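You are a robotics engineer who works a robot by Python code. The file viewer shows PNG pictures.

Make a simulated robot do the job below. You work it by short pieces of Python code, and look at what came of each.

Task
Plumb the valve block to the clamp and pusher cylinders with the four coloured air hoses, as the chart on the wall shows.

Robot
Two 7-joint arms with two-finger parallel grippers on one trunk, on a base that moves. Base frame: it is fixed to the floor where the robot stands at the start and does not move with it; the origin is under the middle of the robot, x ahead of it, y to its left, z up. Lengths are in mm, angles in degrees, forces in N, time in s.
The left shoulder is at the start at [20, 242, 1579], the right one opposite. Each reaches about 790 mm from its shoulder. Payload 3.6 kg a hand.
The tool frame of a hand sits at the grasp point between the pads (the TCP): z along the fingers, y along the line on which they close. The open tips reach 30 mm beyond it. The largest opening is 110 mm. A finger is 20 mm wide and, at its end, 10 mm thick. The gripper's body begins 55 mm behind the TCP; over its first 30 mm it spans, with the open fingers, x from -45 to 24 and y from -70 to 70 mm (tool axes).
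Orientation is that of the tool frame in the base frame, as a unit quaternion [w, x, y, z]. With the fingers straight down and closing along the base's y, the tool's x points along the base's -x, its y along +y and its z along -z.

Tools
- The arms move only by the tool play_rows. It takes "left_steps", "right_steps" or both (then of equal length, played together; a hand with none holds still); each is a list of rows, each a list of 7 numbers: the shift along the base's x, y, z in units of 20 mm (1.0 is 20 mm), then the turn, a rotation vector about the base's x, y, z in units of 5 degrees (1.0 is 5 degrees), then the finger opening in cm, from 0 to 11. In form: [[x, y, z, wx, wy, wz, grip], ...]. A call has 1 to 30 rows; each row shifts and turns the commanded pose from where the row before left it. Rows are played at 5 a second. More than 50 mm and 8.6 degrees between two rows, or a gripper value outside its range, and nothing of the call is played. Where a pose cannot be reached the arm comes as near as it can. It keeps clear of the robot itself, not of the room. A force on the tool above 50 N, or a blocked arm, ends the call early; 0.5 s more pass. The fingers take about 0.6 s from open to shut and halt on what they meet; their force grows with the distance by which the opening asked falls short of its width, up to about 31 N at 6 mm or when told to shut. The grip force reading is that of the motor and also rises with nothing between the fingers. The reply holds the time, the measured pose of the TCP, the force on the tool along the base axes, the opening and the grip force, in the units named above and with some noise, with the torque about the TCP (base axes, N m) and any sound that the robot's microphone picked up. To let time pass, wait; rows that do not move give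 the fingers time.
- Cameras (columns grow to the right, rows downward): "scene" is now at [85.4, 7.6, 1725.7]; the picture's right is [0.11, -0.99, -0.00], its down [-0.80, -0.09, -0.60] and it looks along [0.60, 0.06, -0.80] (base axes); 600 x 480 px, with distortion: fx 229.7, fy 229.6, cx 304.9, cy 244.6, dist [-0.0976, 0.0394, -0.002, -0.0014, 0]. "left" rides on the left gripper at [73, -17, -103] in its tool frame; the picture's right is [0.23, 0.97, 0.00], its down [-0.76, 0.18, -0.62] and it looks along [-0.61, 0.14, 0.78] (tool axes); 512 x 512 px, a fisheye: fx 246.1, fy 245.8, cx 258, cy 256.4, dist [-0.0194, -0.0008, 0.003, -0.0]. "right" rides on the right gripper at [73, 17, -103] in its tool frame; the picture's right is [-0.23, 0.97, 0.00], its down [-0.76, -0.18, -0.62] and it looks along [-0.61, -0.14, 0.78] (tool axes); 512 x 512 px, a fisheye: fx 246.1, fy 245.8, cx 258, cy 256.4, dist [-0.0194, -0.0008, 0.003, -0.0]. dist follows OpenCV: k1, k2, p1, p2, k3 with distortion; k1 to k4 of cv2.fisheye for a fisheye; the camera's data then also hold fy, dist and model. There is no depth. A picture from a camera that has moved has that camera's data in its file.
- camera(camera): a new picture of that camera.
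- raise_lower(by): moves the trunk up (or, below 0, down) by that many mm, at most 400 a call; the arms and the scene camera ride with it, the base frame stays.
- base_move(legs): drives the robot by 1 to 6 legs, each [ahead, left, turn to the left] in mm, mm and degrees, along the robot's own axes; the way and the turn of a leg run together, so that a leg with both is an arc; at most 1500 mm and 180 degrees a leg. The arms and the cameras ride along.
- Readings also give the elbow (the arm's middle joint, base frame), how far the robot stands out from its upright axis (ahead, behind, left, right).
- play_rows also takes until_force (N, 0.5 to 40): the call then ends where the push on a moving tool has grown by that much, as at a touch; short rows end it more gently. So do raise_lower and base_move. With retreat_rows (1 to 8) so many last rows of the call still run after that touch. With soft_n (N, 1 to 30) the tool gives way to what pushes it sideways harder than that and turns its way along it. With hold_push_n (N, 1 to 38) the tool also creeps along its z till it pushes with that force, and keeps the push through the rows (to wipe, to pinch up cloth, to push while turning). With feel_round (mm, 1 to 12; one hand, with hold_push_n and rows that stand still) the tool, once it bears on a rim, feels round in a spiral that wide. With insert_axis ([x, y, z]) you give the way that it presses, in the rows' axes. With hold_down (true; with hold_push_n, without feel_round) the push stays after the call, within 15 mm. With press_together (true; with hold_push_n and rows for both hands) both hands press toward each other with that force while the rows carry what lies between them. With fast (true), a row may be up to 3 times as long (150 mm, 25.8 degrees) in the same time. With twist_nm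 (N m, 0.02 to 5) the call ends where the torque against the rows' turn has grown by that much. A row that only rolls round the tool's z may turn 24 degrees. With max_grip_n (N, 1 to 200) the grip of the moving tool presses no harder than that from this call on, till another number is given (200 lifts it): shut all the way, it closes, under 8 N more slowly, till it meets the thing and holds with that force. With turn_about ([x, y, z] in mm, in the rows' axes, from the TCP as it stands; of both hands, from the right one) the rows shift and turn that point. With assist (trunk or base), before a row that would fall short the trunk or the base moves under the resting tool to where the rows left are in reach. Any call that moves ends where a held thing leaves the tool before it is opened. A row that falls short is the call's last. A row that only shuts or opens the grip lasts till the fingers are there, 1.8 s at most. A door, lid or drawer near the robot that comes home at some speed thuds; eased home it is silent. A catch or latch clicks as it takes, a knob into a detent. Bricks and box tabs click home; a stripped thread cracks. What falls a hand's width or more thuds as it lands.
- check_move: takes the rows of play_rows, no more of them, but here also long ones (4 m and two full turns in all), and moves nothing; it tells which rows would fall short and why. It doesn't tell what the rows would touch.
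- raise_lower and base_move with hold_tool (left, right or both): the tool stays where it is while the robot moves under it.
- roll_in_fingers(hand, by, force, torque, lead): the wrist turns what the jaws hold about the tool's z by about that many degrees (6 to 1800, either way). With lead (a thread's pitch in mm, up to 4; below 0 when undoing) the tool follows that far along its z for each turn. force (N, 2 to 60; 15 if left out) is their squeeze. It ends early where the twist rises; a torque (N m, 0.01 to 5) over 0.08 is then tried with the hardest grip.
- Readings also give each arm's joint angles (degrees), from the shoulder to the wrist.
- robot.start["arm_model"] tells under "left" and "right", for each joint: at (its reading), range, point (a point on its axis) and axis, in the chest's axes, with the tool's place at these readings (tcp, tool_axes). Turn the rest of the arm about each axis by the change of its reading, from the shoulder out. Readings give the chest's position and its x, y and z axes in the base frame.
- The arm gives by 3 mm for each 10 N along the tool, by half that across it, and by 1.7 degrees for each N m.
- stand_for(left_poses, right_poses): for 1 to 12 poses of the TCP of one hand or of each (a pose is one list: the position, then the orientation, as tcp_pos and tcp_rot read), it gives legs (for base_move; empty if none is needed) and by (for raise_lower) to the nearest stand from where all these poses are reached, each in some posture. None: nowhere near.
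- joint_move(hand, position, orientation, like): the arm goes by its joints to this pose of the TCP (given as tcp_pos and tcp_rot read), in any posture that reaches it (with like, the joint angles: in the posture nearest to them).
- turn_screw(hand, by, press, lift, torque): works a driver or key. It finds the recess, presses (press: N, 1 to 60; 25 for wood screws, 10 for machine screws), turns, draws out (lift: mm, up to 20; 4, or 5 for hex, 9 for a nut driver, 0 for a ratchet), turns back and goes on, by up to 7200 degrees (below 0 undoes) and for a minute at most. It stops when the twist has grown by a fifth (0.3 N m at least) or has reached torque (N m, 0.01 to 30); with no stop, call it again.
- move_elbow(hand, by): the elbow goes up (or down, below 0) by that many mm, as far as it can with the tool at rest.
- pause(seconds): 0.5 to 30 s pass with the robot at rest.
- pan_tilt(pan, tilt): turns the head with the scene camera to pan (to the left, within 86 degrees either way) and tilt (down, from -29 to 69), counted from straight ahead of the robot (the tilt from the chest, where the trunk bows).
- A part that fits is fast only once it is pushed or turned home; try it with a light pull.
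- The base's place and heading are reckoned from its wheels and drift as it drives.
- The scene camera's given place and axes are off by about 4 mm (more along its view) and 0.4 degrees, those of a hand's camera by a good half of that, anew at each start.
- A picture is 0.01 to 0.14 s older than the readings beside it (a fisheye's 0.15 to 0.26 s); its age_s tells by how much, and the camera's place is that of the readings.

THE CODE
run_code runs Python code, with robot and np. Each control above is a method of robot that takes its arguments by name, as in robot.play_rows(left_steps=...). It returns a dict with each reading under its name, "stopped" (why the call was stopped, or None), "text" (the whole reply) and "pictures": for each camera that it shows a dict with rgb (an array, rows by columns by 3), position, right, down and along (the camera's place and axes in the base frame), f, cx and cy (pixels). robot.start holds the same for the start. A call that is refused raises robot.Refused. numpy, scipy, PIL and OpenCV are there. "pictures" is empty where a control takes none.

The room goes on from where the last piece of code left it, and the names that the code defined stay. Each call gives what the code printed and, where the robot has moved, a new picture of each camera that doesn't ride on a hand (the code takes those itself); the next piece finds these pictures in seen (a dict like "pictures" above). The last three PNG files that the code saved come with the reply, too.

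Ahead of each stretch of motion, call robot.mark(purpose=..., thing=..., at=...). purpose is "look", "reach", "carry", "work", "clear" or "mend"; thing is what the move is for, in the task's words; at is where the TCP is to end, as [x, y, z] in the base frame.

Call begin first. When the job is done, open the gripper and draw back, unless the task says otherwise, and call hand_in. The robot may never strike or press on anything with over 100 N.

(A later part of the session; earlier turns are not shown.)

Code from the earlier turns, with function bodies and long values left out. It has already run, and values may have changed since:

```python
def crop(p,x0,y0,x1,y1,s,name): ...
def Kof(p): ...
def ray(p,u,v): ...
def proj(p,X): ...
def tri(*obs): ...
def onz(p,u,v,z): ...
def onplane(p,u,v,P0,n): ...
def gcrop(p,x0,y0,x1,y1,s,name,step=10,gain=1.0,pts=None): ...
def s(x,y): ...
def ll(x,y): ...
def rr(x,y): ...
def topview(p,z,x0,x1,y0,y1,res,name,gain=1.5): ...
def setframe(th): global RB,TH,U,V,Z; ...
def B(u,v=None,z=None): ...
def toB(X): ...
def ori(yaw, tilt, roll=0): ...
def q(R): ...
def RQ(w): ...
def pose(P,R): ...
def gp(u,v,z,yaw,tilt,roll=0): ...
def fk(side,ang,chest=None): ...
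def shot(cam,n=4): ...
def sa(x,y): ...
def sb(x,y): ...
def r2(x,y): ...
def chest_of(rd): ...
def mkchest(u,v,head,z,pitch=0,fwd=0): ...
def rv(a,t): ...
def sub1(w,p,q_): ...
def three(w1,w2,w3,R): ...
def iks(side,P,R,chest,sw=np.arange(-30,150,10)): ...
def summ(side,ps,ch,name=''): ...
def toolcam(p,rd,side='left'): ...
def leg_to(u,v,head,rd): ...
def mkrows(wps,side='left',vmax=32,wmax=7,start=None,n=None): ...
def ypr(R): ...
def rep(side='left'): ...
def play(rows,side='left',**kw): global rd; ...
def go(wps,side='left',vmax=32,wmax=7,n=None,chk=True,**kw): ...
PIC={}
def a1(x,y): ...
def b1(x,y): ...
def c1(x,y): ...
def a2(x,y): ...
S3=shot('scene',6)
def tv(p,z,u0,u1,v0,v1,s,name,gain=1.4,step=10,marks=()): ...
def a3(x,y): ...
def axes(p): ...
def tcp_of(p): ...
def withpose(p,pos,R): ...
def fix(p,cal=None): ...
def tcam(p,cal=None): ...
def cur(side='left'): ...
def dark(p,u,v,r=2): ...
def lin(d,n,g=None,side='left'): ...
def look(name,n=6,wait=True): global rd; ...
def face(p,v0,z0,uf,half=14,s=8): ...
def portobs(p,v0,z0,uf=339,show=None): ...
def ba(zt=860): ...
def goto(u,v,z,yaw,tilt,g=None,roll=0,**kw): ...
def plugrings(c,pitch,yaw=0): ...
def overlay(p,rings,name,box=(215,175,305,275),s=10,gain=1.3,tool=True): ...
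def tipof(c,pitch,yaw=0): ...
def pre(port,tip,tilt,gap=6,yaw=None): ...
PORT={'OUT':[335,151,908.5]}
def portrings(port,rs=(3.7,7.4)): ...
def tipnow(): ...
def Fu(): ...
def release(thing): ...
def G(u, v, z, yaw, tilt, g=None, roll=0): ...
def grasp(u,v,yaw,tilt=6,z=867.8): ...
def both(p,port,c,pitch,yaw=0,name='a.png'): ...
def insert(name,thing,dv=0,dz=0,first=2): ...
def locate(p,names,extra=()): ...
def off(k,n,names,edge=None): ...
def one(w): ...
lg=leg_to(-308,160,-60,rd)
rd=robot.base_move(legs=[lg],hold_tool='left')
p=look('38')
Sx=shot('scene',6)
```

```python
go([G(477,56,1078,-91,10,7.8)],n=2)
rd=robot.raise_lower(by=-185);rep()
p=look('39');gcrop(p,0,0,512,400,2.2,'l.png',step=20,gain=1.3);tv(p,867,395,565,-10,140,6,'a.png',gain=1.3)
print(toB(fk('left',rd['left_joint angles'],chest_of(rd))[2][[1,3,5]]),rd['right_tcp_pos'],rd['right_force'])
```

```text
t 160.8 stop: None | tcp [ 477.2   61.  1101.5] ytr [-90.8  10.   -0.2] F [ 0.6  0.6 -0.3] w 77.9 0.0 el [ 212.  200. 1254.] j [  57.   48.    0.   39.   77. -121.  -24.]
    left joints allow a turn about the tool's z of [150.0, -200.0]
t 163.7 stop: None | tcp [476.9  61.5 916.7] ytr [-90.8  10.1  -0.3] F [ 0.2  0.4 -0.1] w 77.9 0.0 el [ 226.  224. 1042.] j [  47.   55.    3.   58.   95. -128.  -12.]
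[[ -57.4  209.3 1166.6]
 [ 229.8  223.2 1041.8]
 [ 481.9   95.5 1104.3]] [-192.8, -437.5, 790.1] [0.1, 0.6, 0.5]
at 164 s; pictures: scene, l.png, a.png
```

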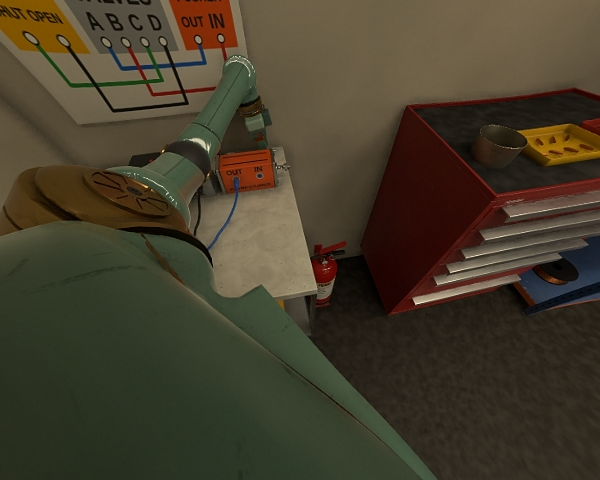

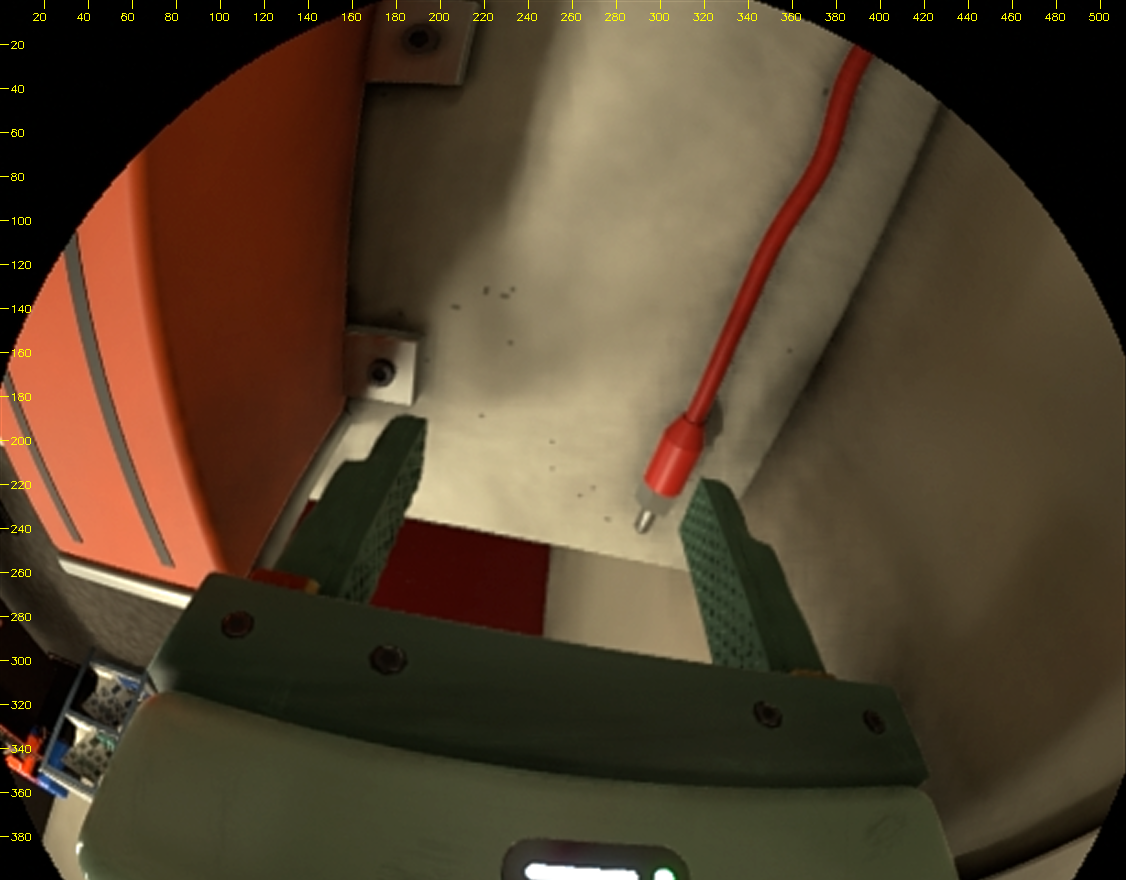

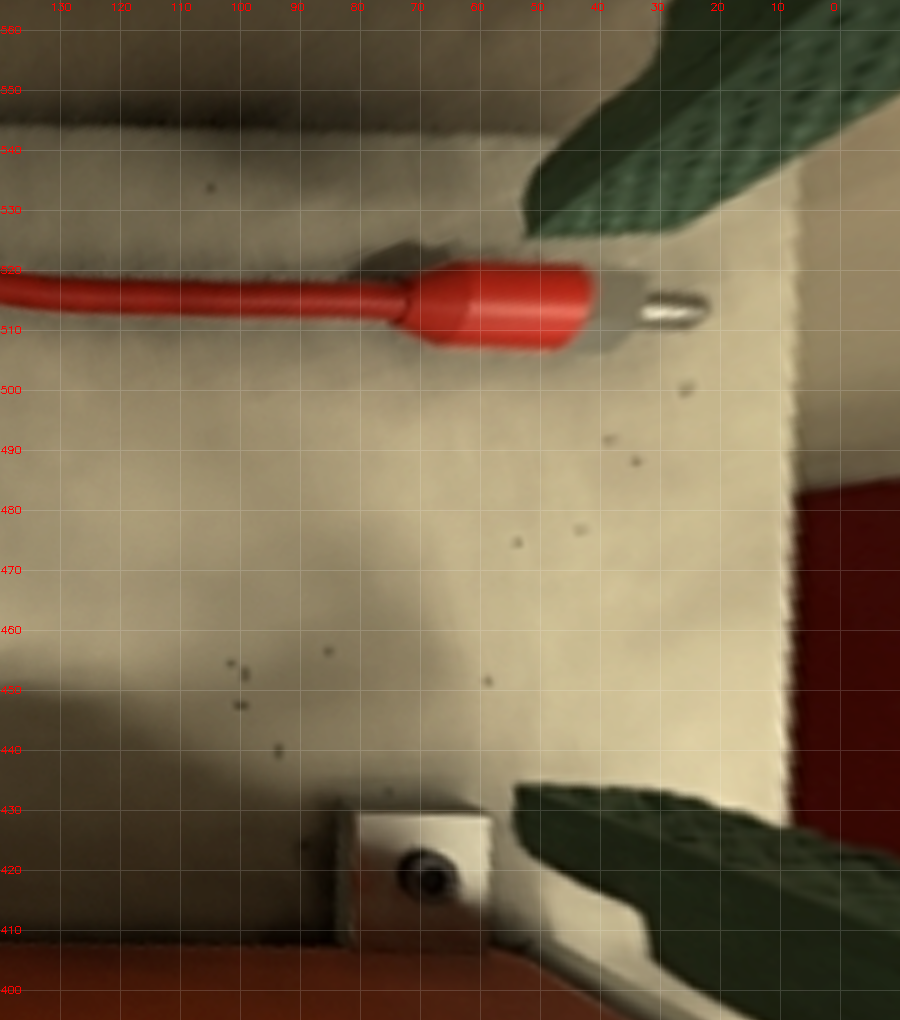

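```python
go([G(485,56.5,883,-91,10),G(485,56.5,868.4,-91,10)],n=6,until_force=4)
P,R=cur();g=toB(P+R.apply([0,0,24]));print(g)
assert g[2]<870
play(lin([0,0,0],1,5.8)+lin([0,0,0],1,4.2)+lin([0,0,0],1,2.7)+lin([0,0,0],1,1.5)+lin([0,0,0],1,0))
P,R=cur();GZ=toB(P+R.apply([0,0,24]));print(GZ,ypr(R))
p=look('40',wait=False);gcrop(p,0,0,512,400,2.2,'l.png',step=20,gain=1.3);overlay(p,plugrings([0,0,25.5],10,.5),'b.png')
```

```text
t 165.9 stop: None | tcp [484.2  59.1 892.1] ytr [-91.2  10.1   0. ] F [ 0.7 -0.1  0.9] w 77.9 0.1 el [ 226.  213. 1037.] j [  47.   53.    3.   53.   89. -121.  -19.]
    left joints allow a turn about the tool's z of [150.0, -190.0]
[484.1  54.8 868.5]
t 167.7 stop: None | tcp [485.8  59.8 891.9] ytr [-91.2  10.   -0.1] F [-0.1 -0.4 -0.3] w 14.0 30.1 el [ 228.  214. 1038.] j [  48.   53.    2.   52.   89. -122.  -19.]
    left_mean force [-0.02, 0.09, -0.03]
    right_mean force [0.06, 0.07, 0.02]
    left joints allow a turn about the tool's z of [150.0, -190.0]
[485.6  55.6 868.3] [-91.2  10.   -0.1]
at 168 s; pictures: scene, l.png, b.png
```

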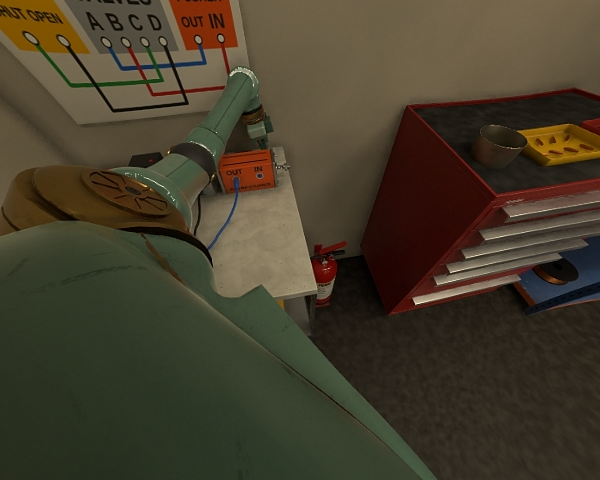

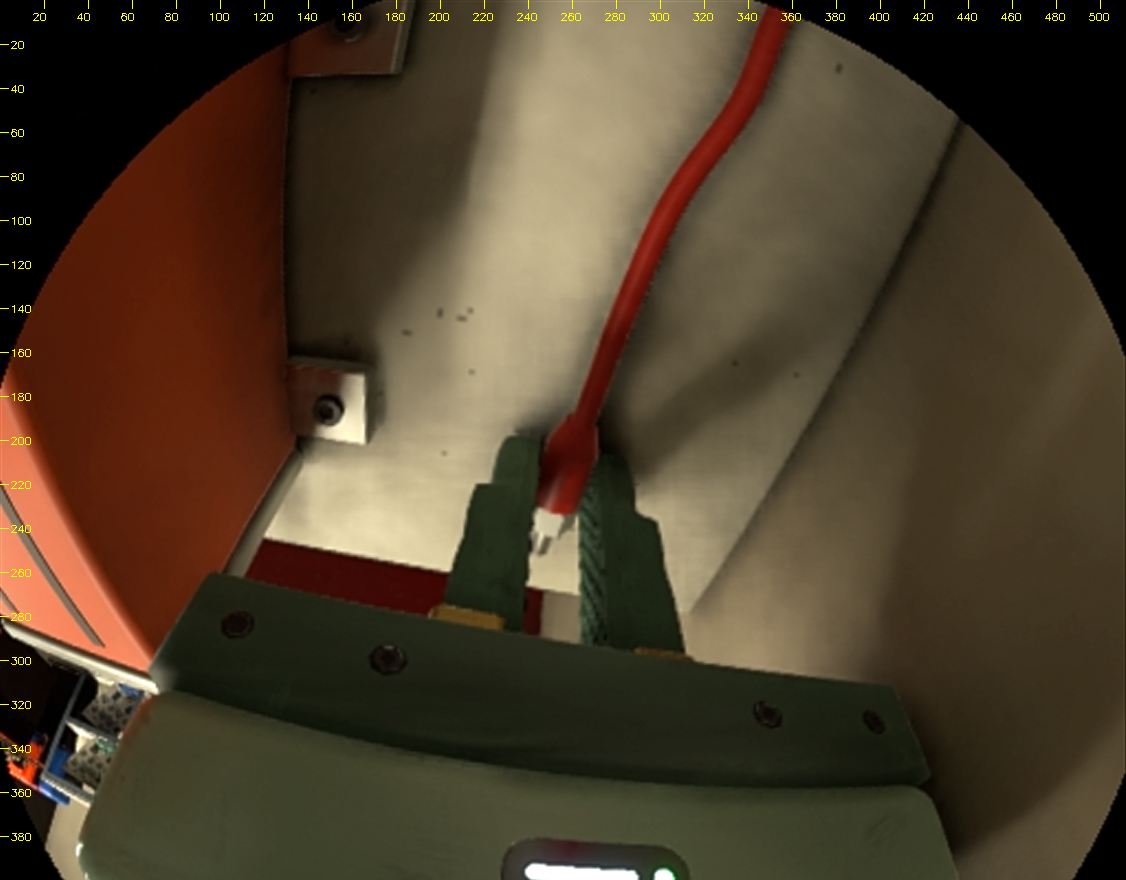

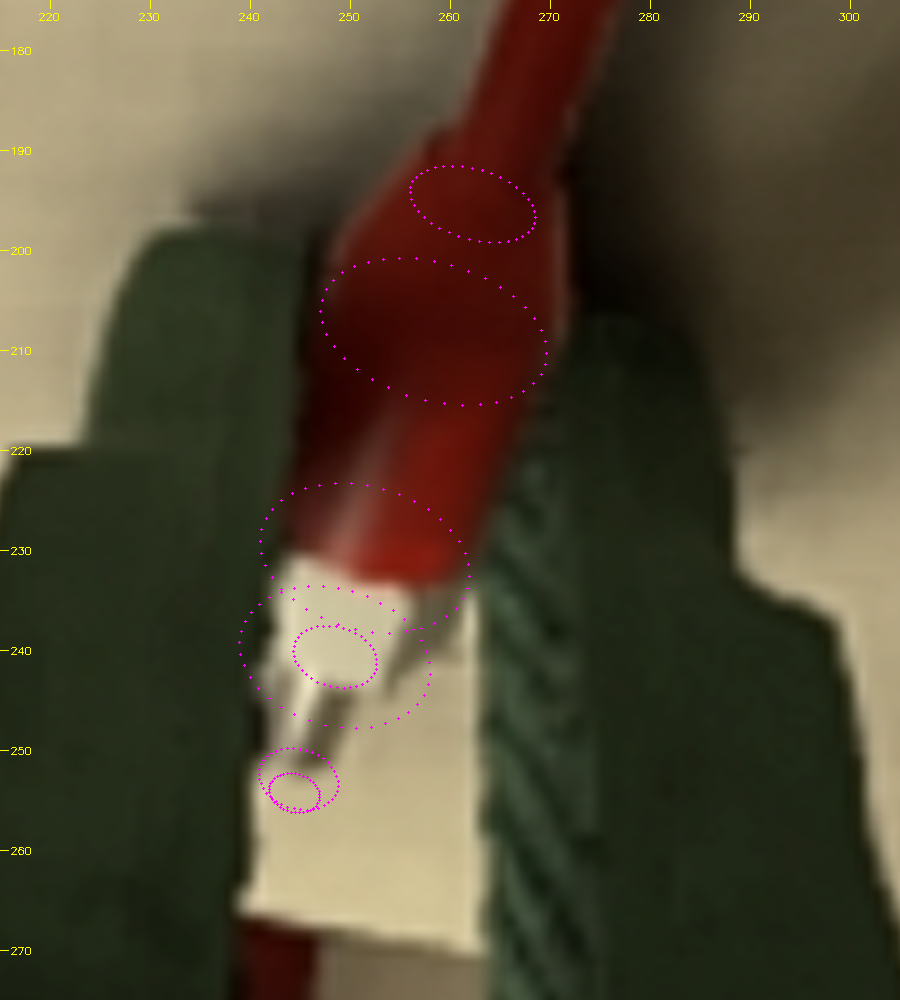

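```python
C=[3.3,0,25.1];TIP=tipof(C,10,2);print(TIP)
for n in PORT: PORT[n]=[PORT[n][0]+1.3,PORT[n][1]-1.3,908.]
robot.mark(purpose='carry',thing='red hose to pusher IN',at=pre(PORT['IN'],TIP,10)[0].tolist())
go([G(483,57,880,-91,10),G(470,62,892,-91,10)],n=3)
rd=robot.raise_lower(by=160);rep()
assert rd['stopped'] is None and rd['left_grip_width']>12
go([G(400,70,1045,-80,10),G(300,85,1010,-55,10)],vmax=24)
p=look('41');gcrop(p,0,0,512,400,2.2,'l.png',step=20,gain=1.3,pts=[B(a) for a in PORT.values()]);overlay(p,plugrings(C,10,2),'b.png')
S=shot('scene',6);gcrop(S,150,100,340,320,4.5,'a.png',gain=1.7)
```

```text
[-28.7  -1.1  30.7]
t 168.6 stop: None | tcp [468.9  67.1 916.6] ytr [-90.6  10.    0.2] F [ 0.  -0.9 -0.1] w 14.0 29.2 el [ 224.  237. 1033.] j [  42.   56.    5.   63.   97. -128.  -10.]
    left joints allow a turn about the tool's z of [160.0, -180.0]
t 171.0 stop: None | tcp [ 468.7   64.  1074.2] ytr [-90.7  10.1   0.3] F [-0.7  0.2 -0.7] w 14.0 30.2 el [ 220.  235. 1226.] j [  50.   55.  -12.   49.   93. -117.  -17.]
t 173.2 stop: None | tcp [ 298.6   90.7 1036.1] ytr [-55.1  10.2  -0.3] F [ 0.6  0.2 -0.6] w 14.0 29.3 el [ 179.  388. 1224.] j [-12.  70.  10. 109.  97. -98.  50.]
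    left joints allow a turn about the tool's z of [220.0, -120.0]
at 175 s; pictures: scene, l.png, b.png, a.png
```

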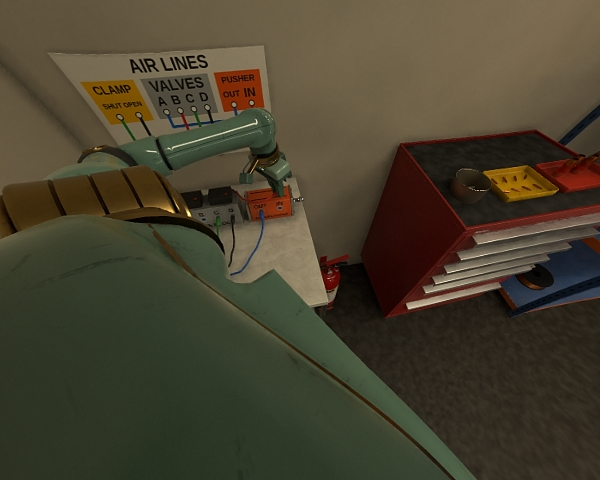

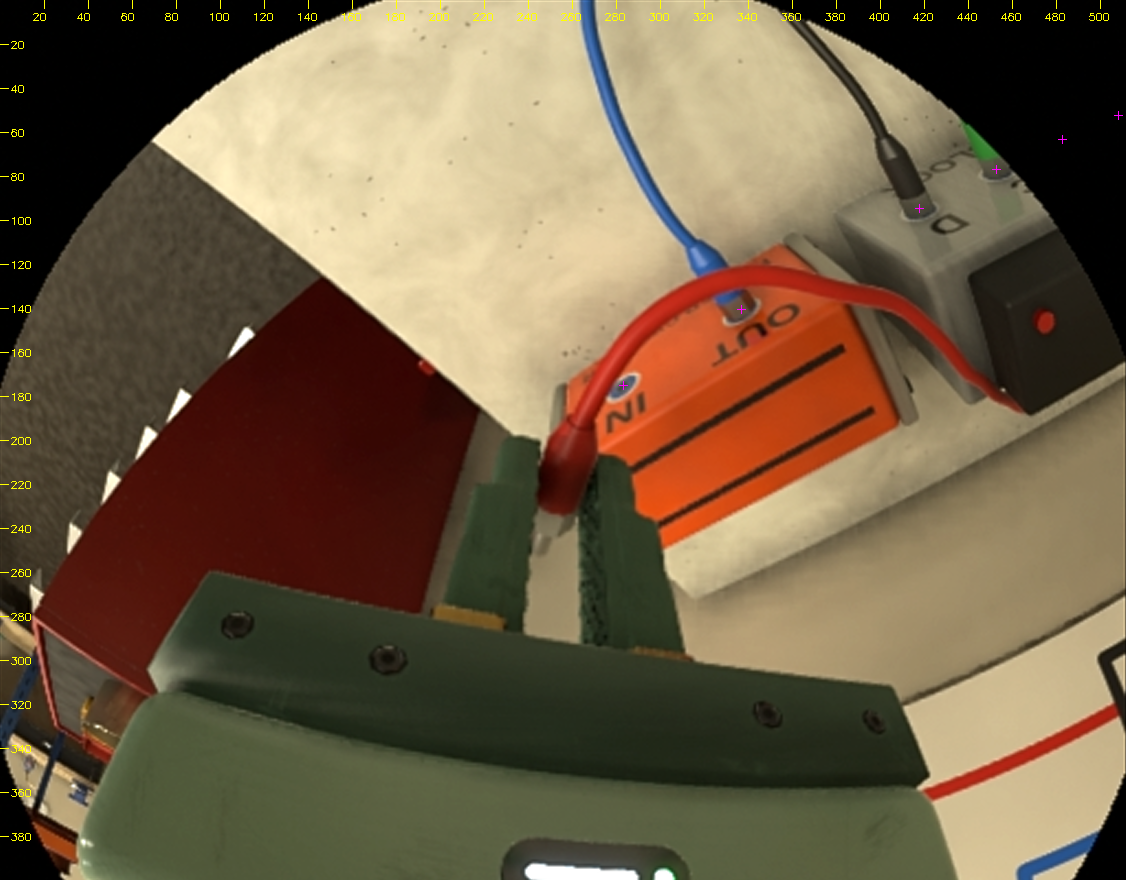

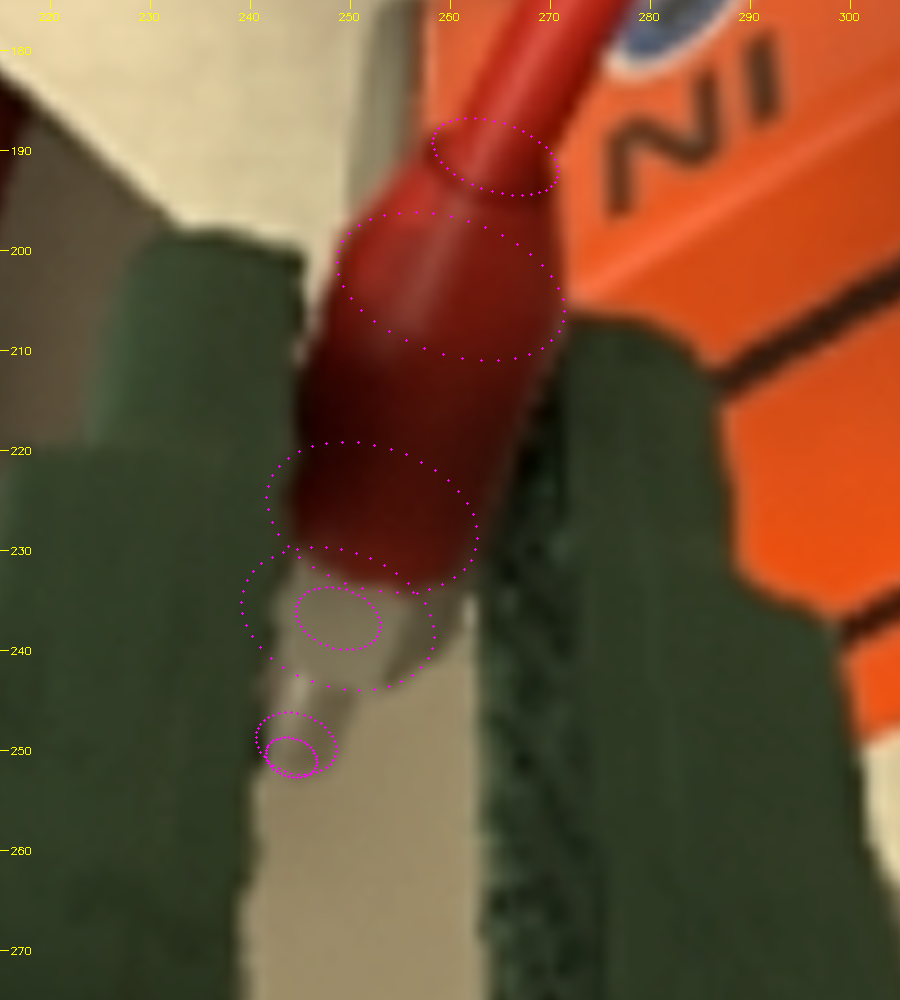

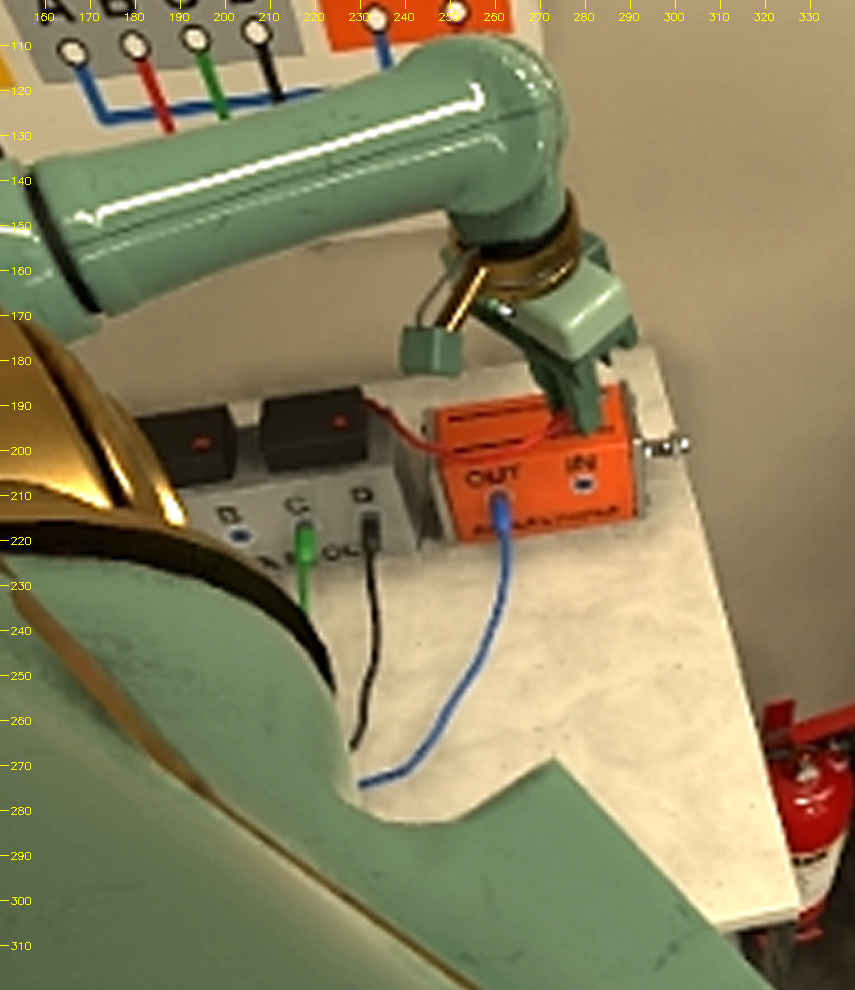

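```python
go([G(292,87,960,-20,10),G(292,87,918,-2,10),pre(PORT['IN'],TIP,10,7,yaw=0.3)],vmax=22)
p=look('42');gcrop(p,0,0,512,400,2.2,'l.png',step=20,gain=1.3,pts=[B(a) for a in PORT.values()]);both(p,PORT['IN'],C,10,2)
S=shot('scene',6);gcrop(S,150,100,340,320,4.5,'b.png',gain=1.7)
o41,i=portobs(PIC['41'],PORT['IN'][1],908,uf=PORT['IN'][0]);print(i)
o37,i=portobs(PIC['37'],PORT['IN'][1],908,uf=PORT['IN'][0]);print(i,toB(tri(o41,o37)[0]))
```

```text
t 179.1 stop: None | tcp [293.6  85.2 930.3] ytr [ 0.4 10.   0. ] F [ 0.9  0.4 -0.7] w 14.0 29.6 el [ 163.  355. 1163.] j [  2.  59. -11. 100.  78. -99. 106.]
    left joints allow a turn about the tool's z of [280.0, -70.0]
tip [327.4  84.2 905.1] port [335.5244, 86.39999999999999, 908.0]
(np.float64(85.3), np.float64(909.0), np.float64(7.2))
(np.float64(86.7), np.float64(906.4), np.float64(7.0)) [337.6  83.6 904.1]
at 181 s; pictures: scene, l.png, a.png, b.png
```

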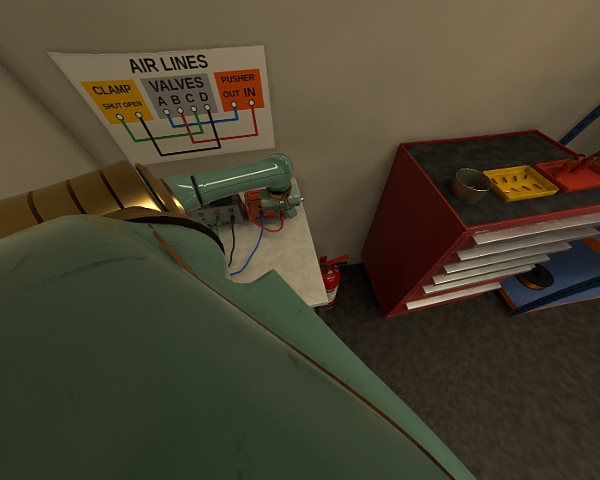

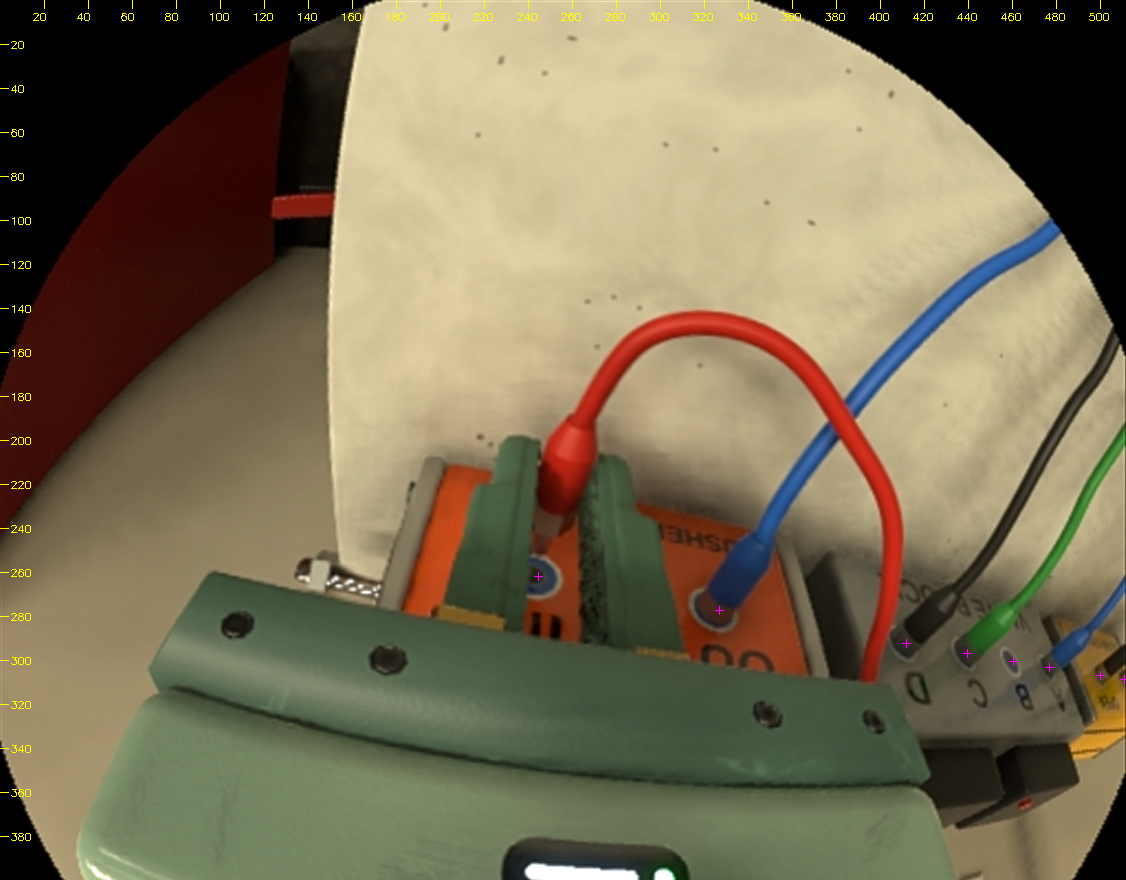

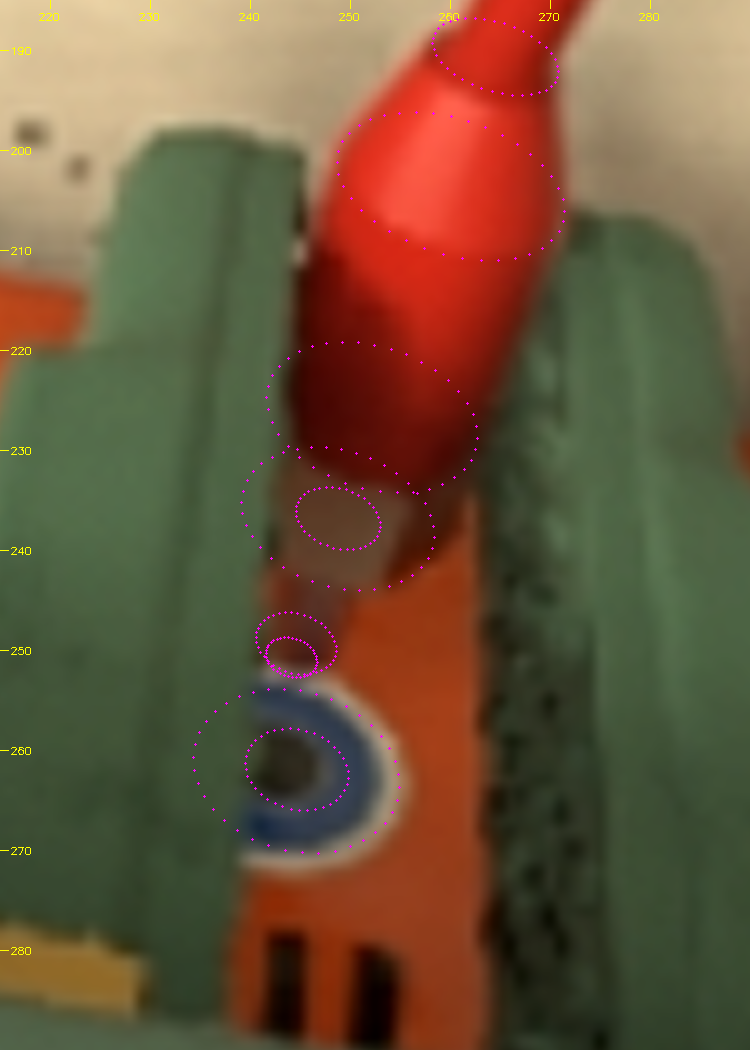

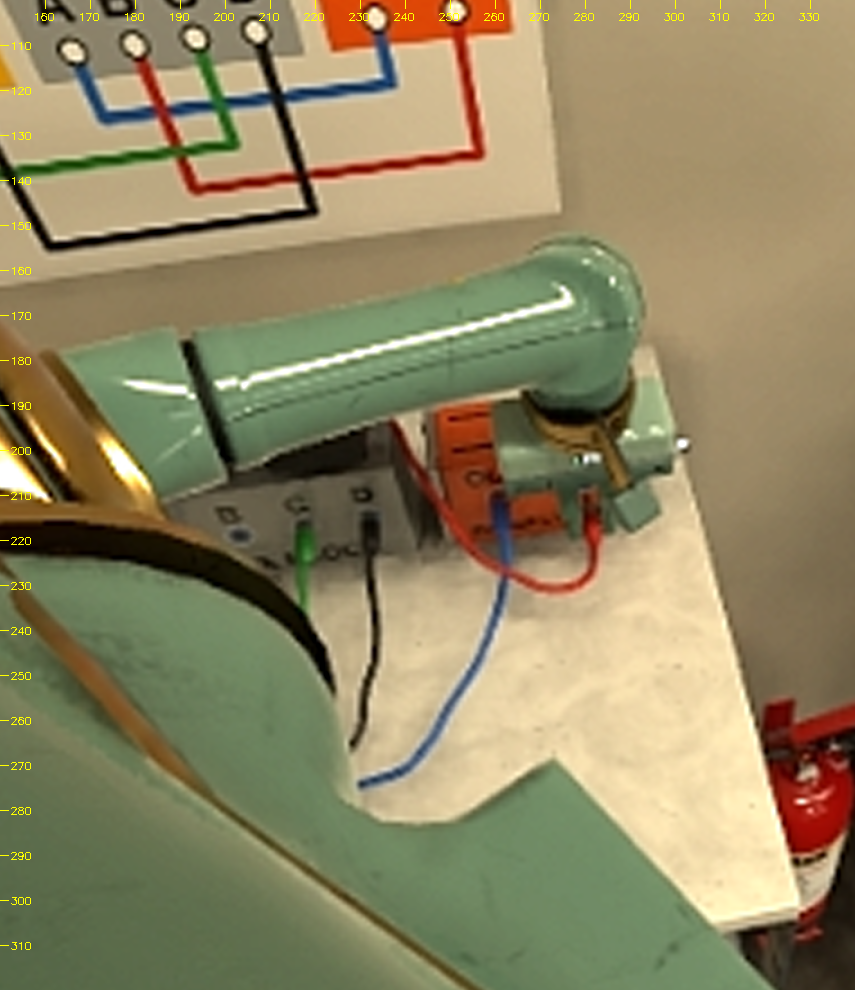

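```python
P,R=locate(PIC['42'],['B'],[('IN',(256-13,272-10.2))])
print(np.array(PORT['IN'])-toB(P+R.apply(TIP)))
```

```text
B [340.1 908.3   6.6]
   corr [-0.8  1.1  0.5] res [ 0.   0.   0.1 -0. ]
[9.  1.1 2.4]
at 181 s; pictures: none, as the robot has not moved
```

```python
robot.mark(purpose='work',thing='red hose plug into pusher IN',at=pre(PORT['IN'],TIP,10,-14)[0].tolist())
play(lin([4,1.1,3],2))
p=look('43');both(p,PORT['IN'],C,10,2)
```

```text
t 181.3 stop: None | tcp [299.7  88.5 934.4] ytr [0.4 9.9 0. ] F [-0.1  0.2 -0.3] w 14.0 29.8 el [ 165.  354. 1165.] j [  1.  59. -10. 100.  78. -99. 106.]
    left joints allow a turn about the tool's z of [280.0, -70.0]
tip [333.2  87.4 909. ] port [335.5244, 86.39999999999999, 908.0]
at 182 s; pictures: scene, a.png
```

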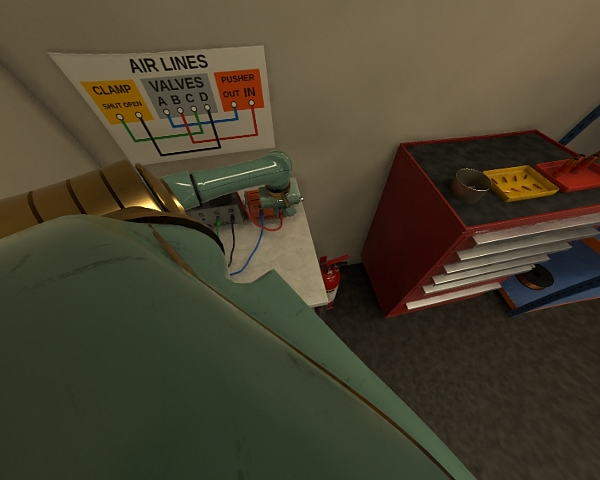

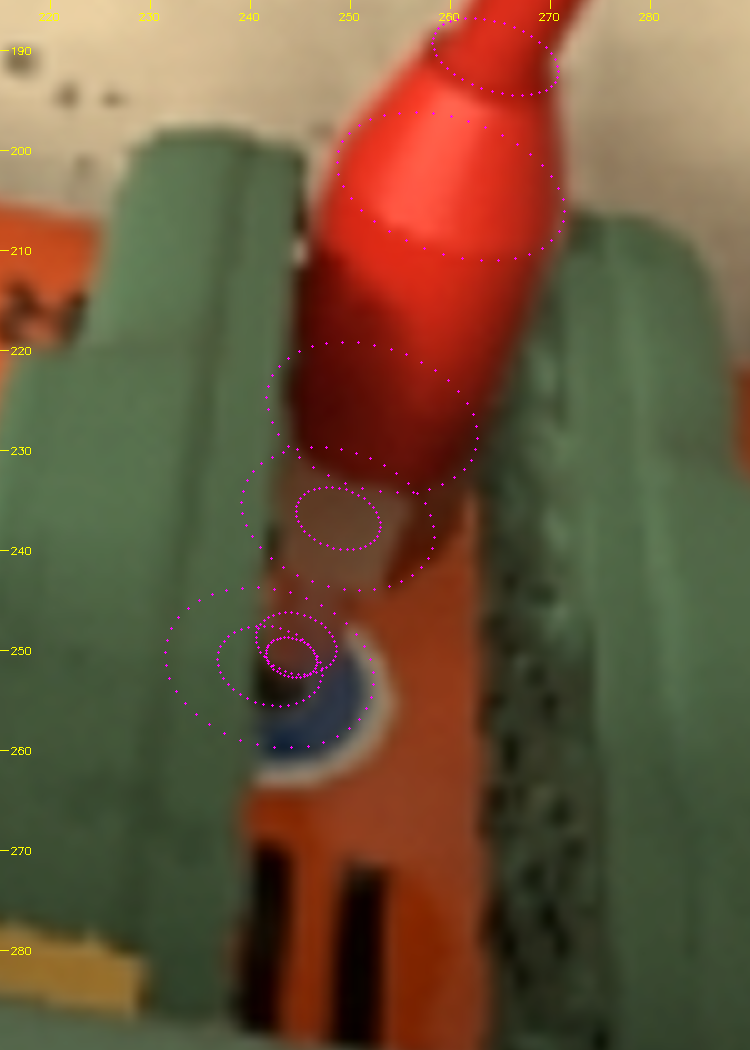

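```python
ok=insert('IN','red hose plug into pusher IN',dv=-0.8,dz=0,first=1);print(ok)
p=look('44',wait=False);gcrop(p,215,185,295,295,6,'a.png',gain=1.8)
S=shot('scene',6);gcrop(S,150,150,310,260,6,'b.png',gain=1.7)
```

```text
t 187.0 stop: None | tcp [310.5  85.8 933.3] ytr [0.3 9.6 0.1] F [-2.9 -0.8 -1.3] w 14.0 29.7 el [ 163.  351. 1164.] j [  4.  59. -11.  97.  79. -99. 103.]
    left joints allow a turn about the tool's z of [270.0, -70.0]
tip [343.9  84.8 907.8]
t 188.5 stop: None | tcp [316.7  87.4 933.3] ytr [0.2 8.9 0.1] F [-19.7   0.5  -0.3] w 13.9 29.7 el [ 164.  343. 1157.] j [   5.   58.  -10.   94.   80. -100.  100.]
    left joints allow a turn about the tool's z of [270.0, -200.0]
    heard snap
tip [349.8  86.5 907.4]
t 189.3 stop: None | tcp [318.5  85.4 934.2] ytr [0.4 9.8 0.2] F [ 3.6 -1.3 -1.9] w 13.9 29.8 el [ 162.  346. 1156.] j [   4.   58.  -10.   96.   78. -100.  102.]
    left joints allow a turn about the tool's z of [270.0, -70.0]
tip [352.1  84.5 908.8] pull 3.5637719607216574
True
at 189 s; pictures: scene, a.png, b.png
```

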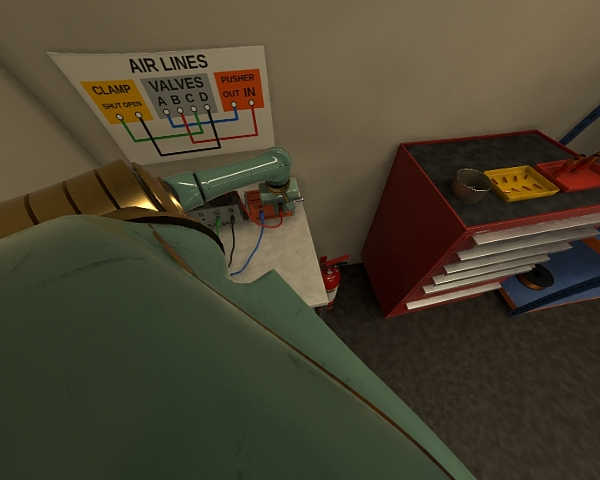

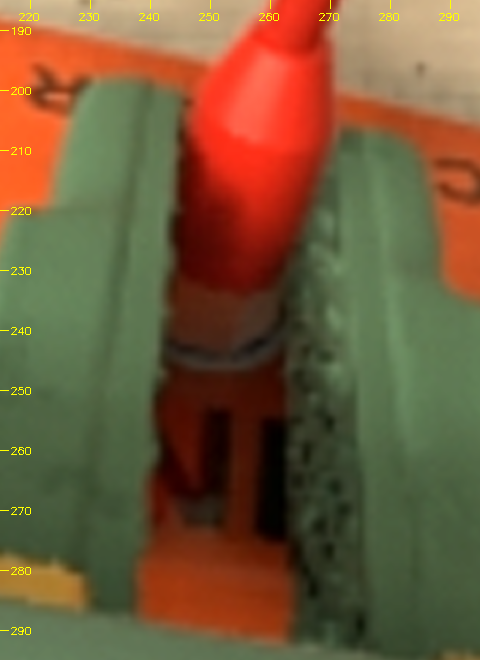

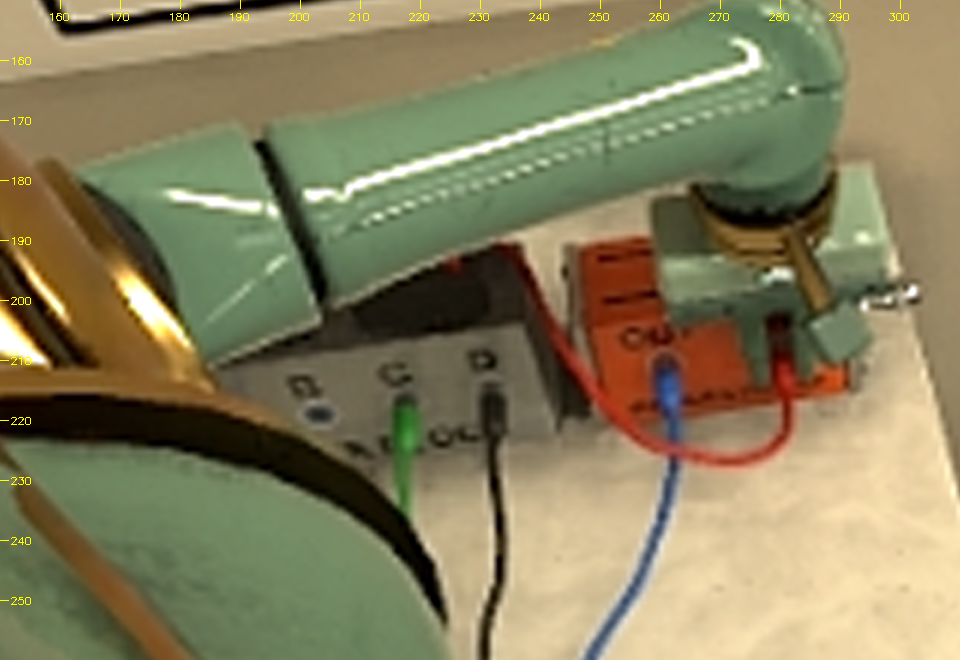

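```python
release('red hose at pusher IN')
robot.mark(purpose='reach',thing='red hose, free plug',at=G(480,420,868,72,8)[0].tolist())
go([G(298,100,1000,4,10,3),G(360,260,1060,38,9,3.4),G(462,410,1062,72,8,3.6)])
p=look('45');gcrop(p,0,0,512,400,2.2,'l.png',step=20,gain=1.4);tv(p,867,380,580,300,520,4.5,'a.png',gain=1.5)
print(toB(fk('left',rd['left_joint angles'],chest_of(rd))[2][[1,3,5]]))
S=shot('scene',6);gcrop(S,150,150,310,260,6,'b.png',gain=1.7)
```

```text
t 191.0 stop: None | tcp [302.9  86.1 964.9] ytr [ 0.3 10.1  0.2] F [ 0.6 -1.1  0. ] w 25.6 0.1 el [ 174.  359. 1179.] j [   2.   62.   -9.  102.   83. -103.  108.]
    left joints allow a turn about the tool's z of [280.0, -60.0]
t 194.5 stop: None | tcp [ 462.   409.5 1086.2] ytr [72.1  8.  -0. ] F [-0.2 -0.1  0.4] w 33.7 0.1 el [ 168.  419. 1250.] j [ -29.   70.   54.   58.   97. -120.  124.]
    left joints allow a turn about the tool's z of [290.0, -50.0]
[[ -78.2  243.6 1328.4]
 [ 168.9  419.3 1249.1]
 [ 455.   383.6 1275.2]]
at 195 s; pictures: scene, l.png, a.png, b.png
```

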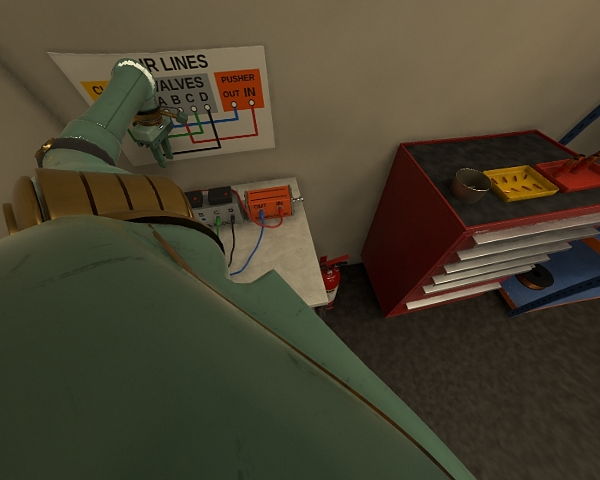

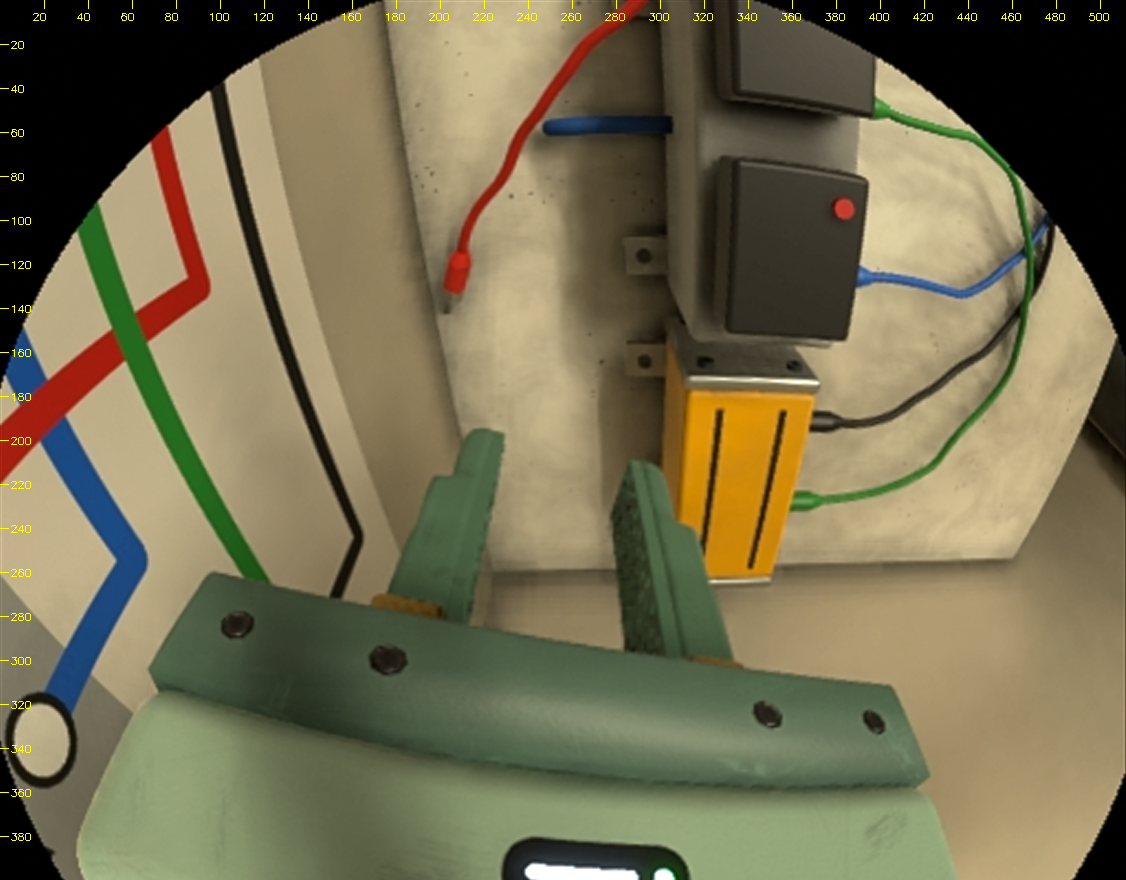

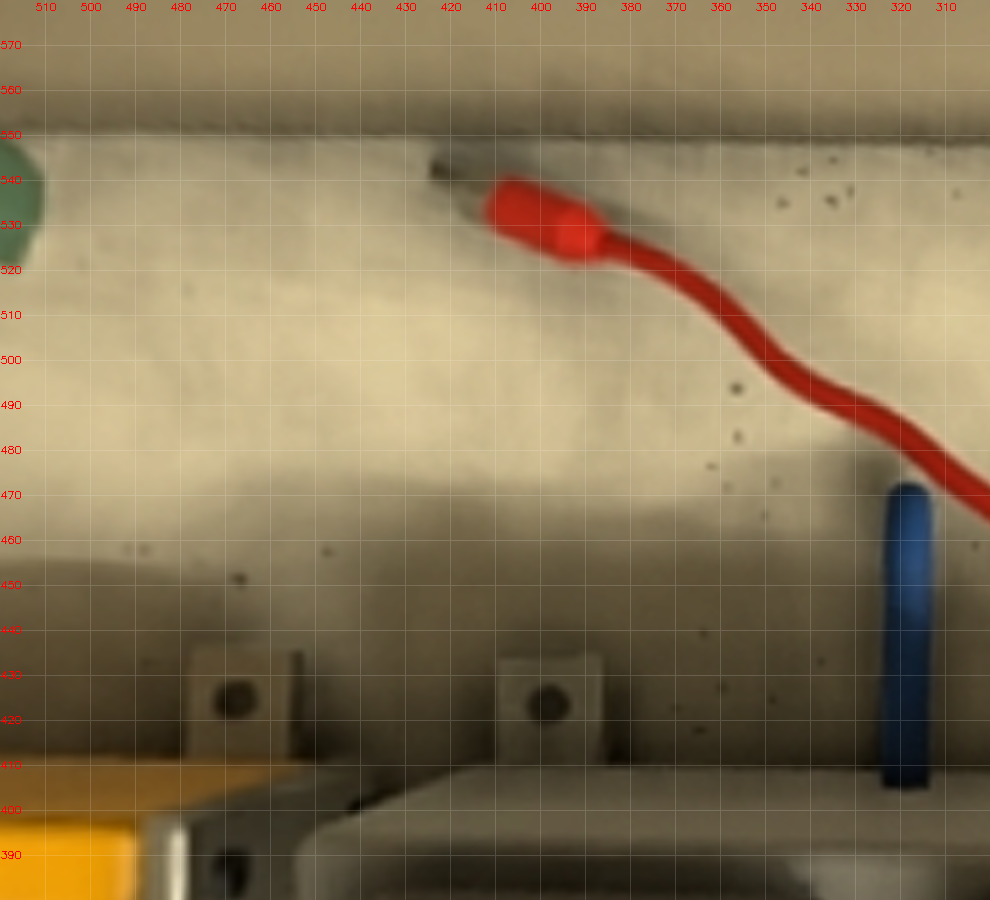

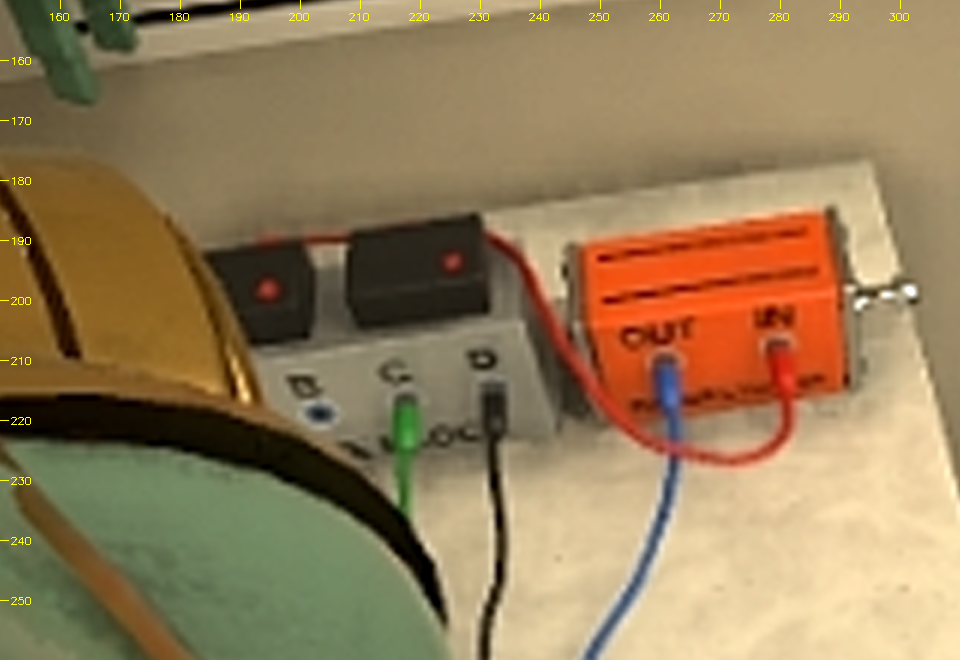

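```python
go([G(480,382,1060,85,2,9.0)],n=4)
p=look('46')
rd=robot.raise_lower(by=-145);rep()
p=look('47');gcrop(p,0,0,512,400,2.2,'l.png',step=20,gain=1.4);gcrop(p,130,60,280,240,6,'a.png',gain=1.5);gcrop(PIC['46'],0,0,260,220,4.5,'b.png',gain=1.4)
print(toB(fk('left',rd['left_joint angles'],chest_of(rd))[2][[1,3,5]]))
```

```text
t 196.2 stop: None | tcp [ 480.3  379.4 1082.6] ytr [85.   1.6  0.2] F [ 0.9 -0.3 -0.9] w 89.6 0.0 el [ 191.  395. 1278.] j [ -19.   79.   34.   45.  109. -111.  130.]
    left joints allow a turn about the tool's z of [300.0, -40.0]
t 199.1 stop: None | tcp [478.  379.9 939. ] ytr [85.   1.6  0.1] F [-0.   0.1  0.8] w 89.6 0.0 el [ 194.  377. 1100.] j [ -15.   70.   53.   51.   99. -123.  133.]
[[ -60.6  212.  1182.4]
 [ 192.6  377.6 1100.4]
 [ 480.6  373.1 1129.3]]
at 200 s; pictures: scene, l.png, a.png, b.png
```

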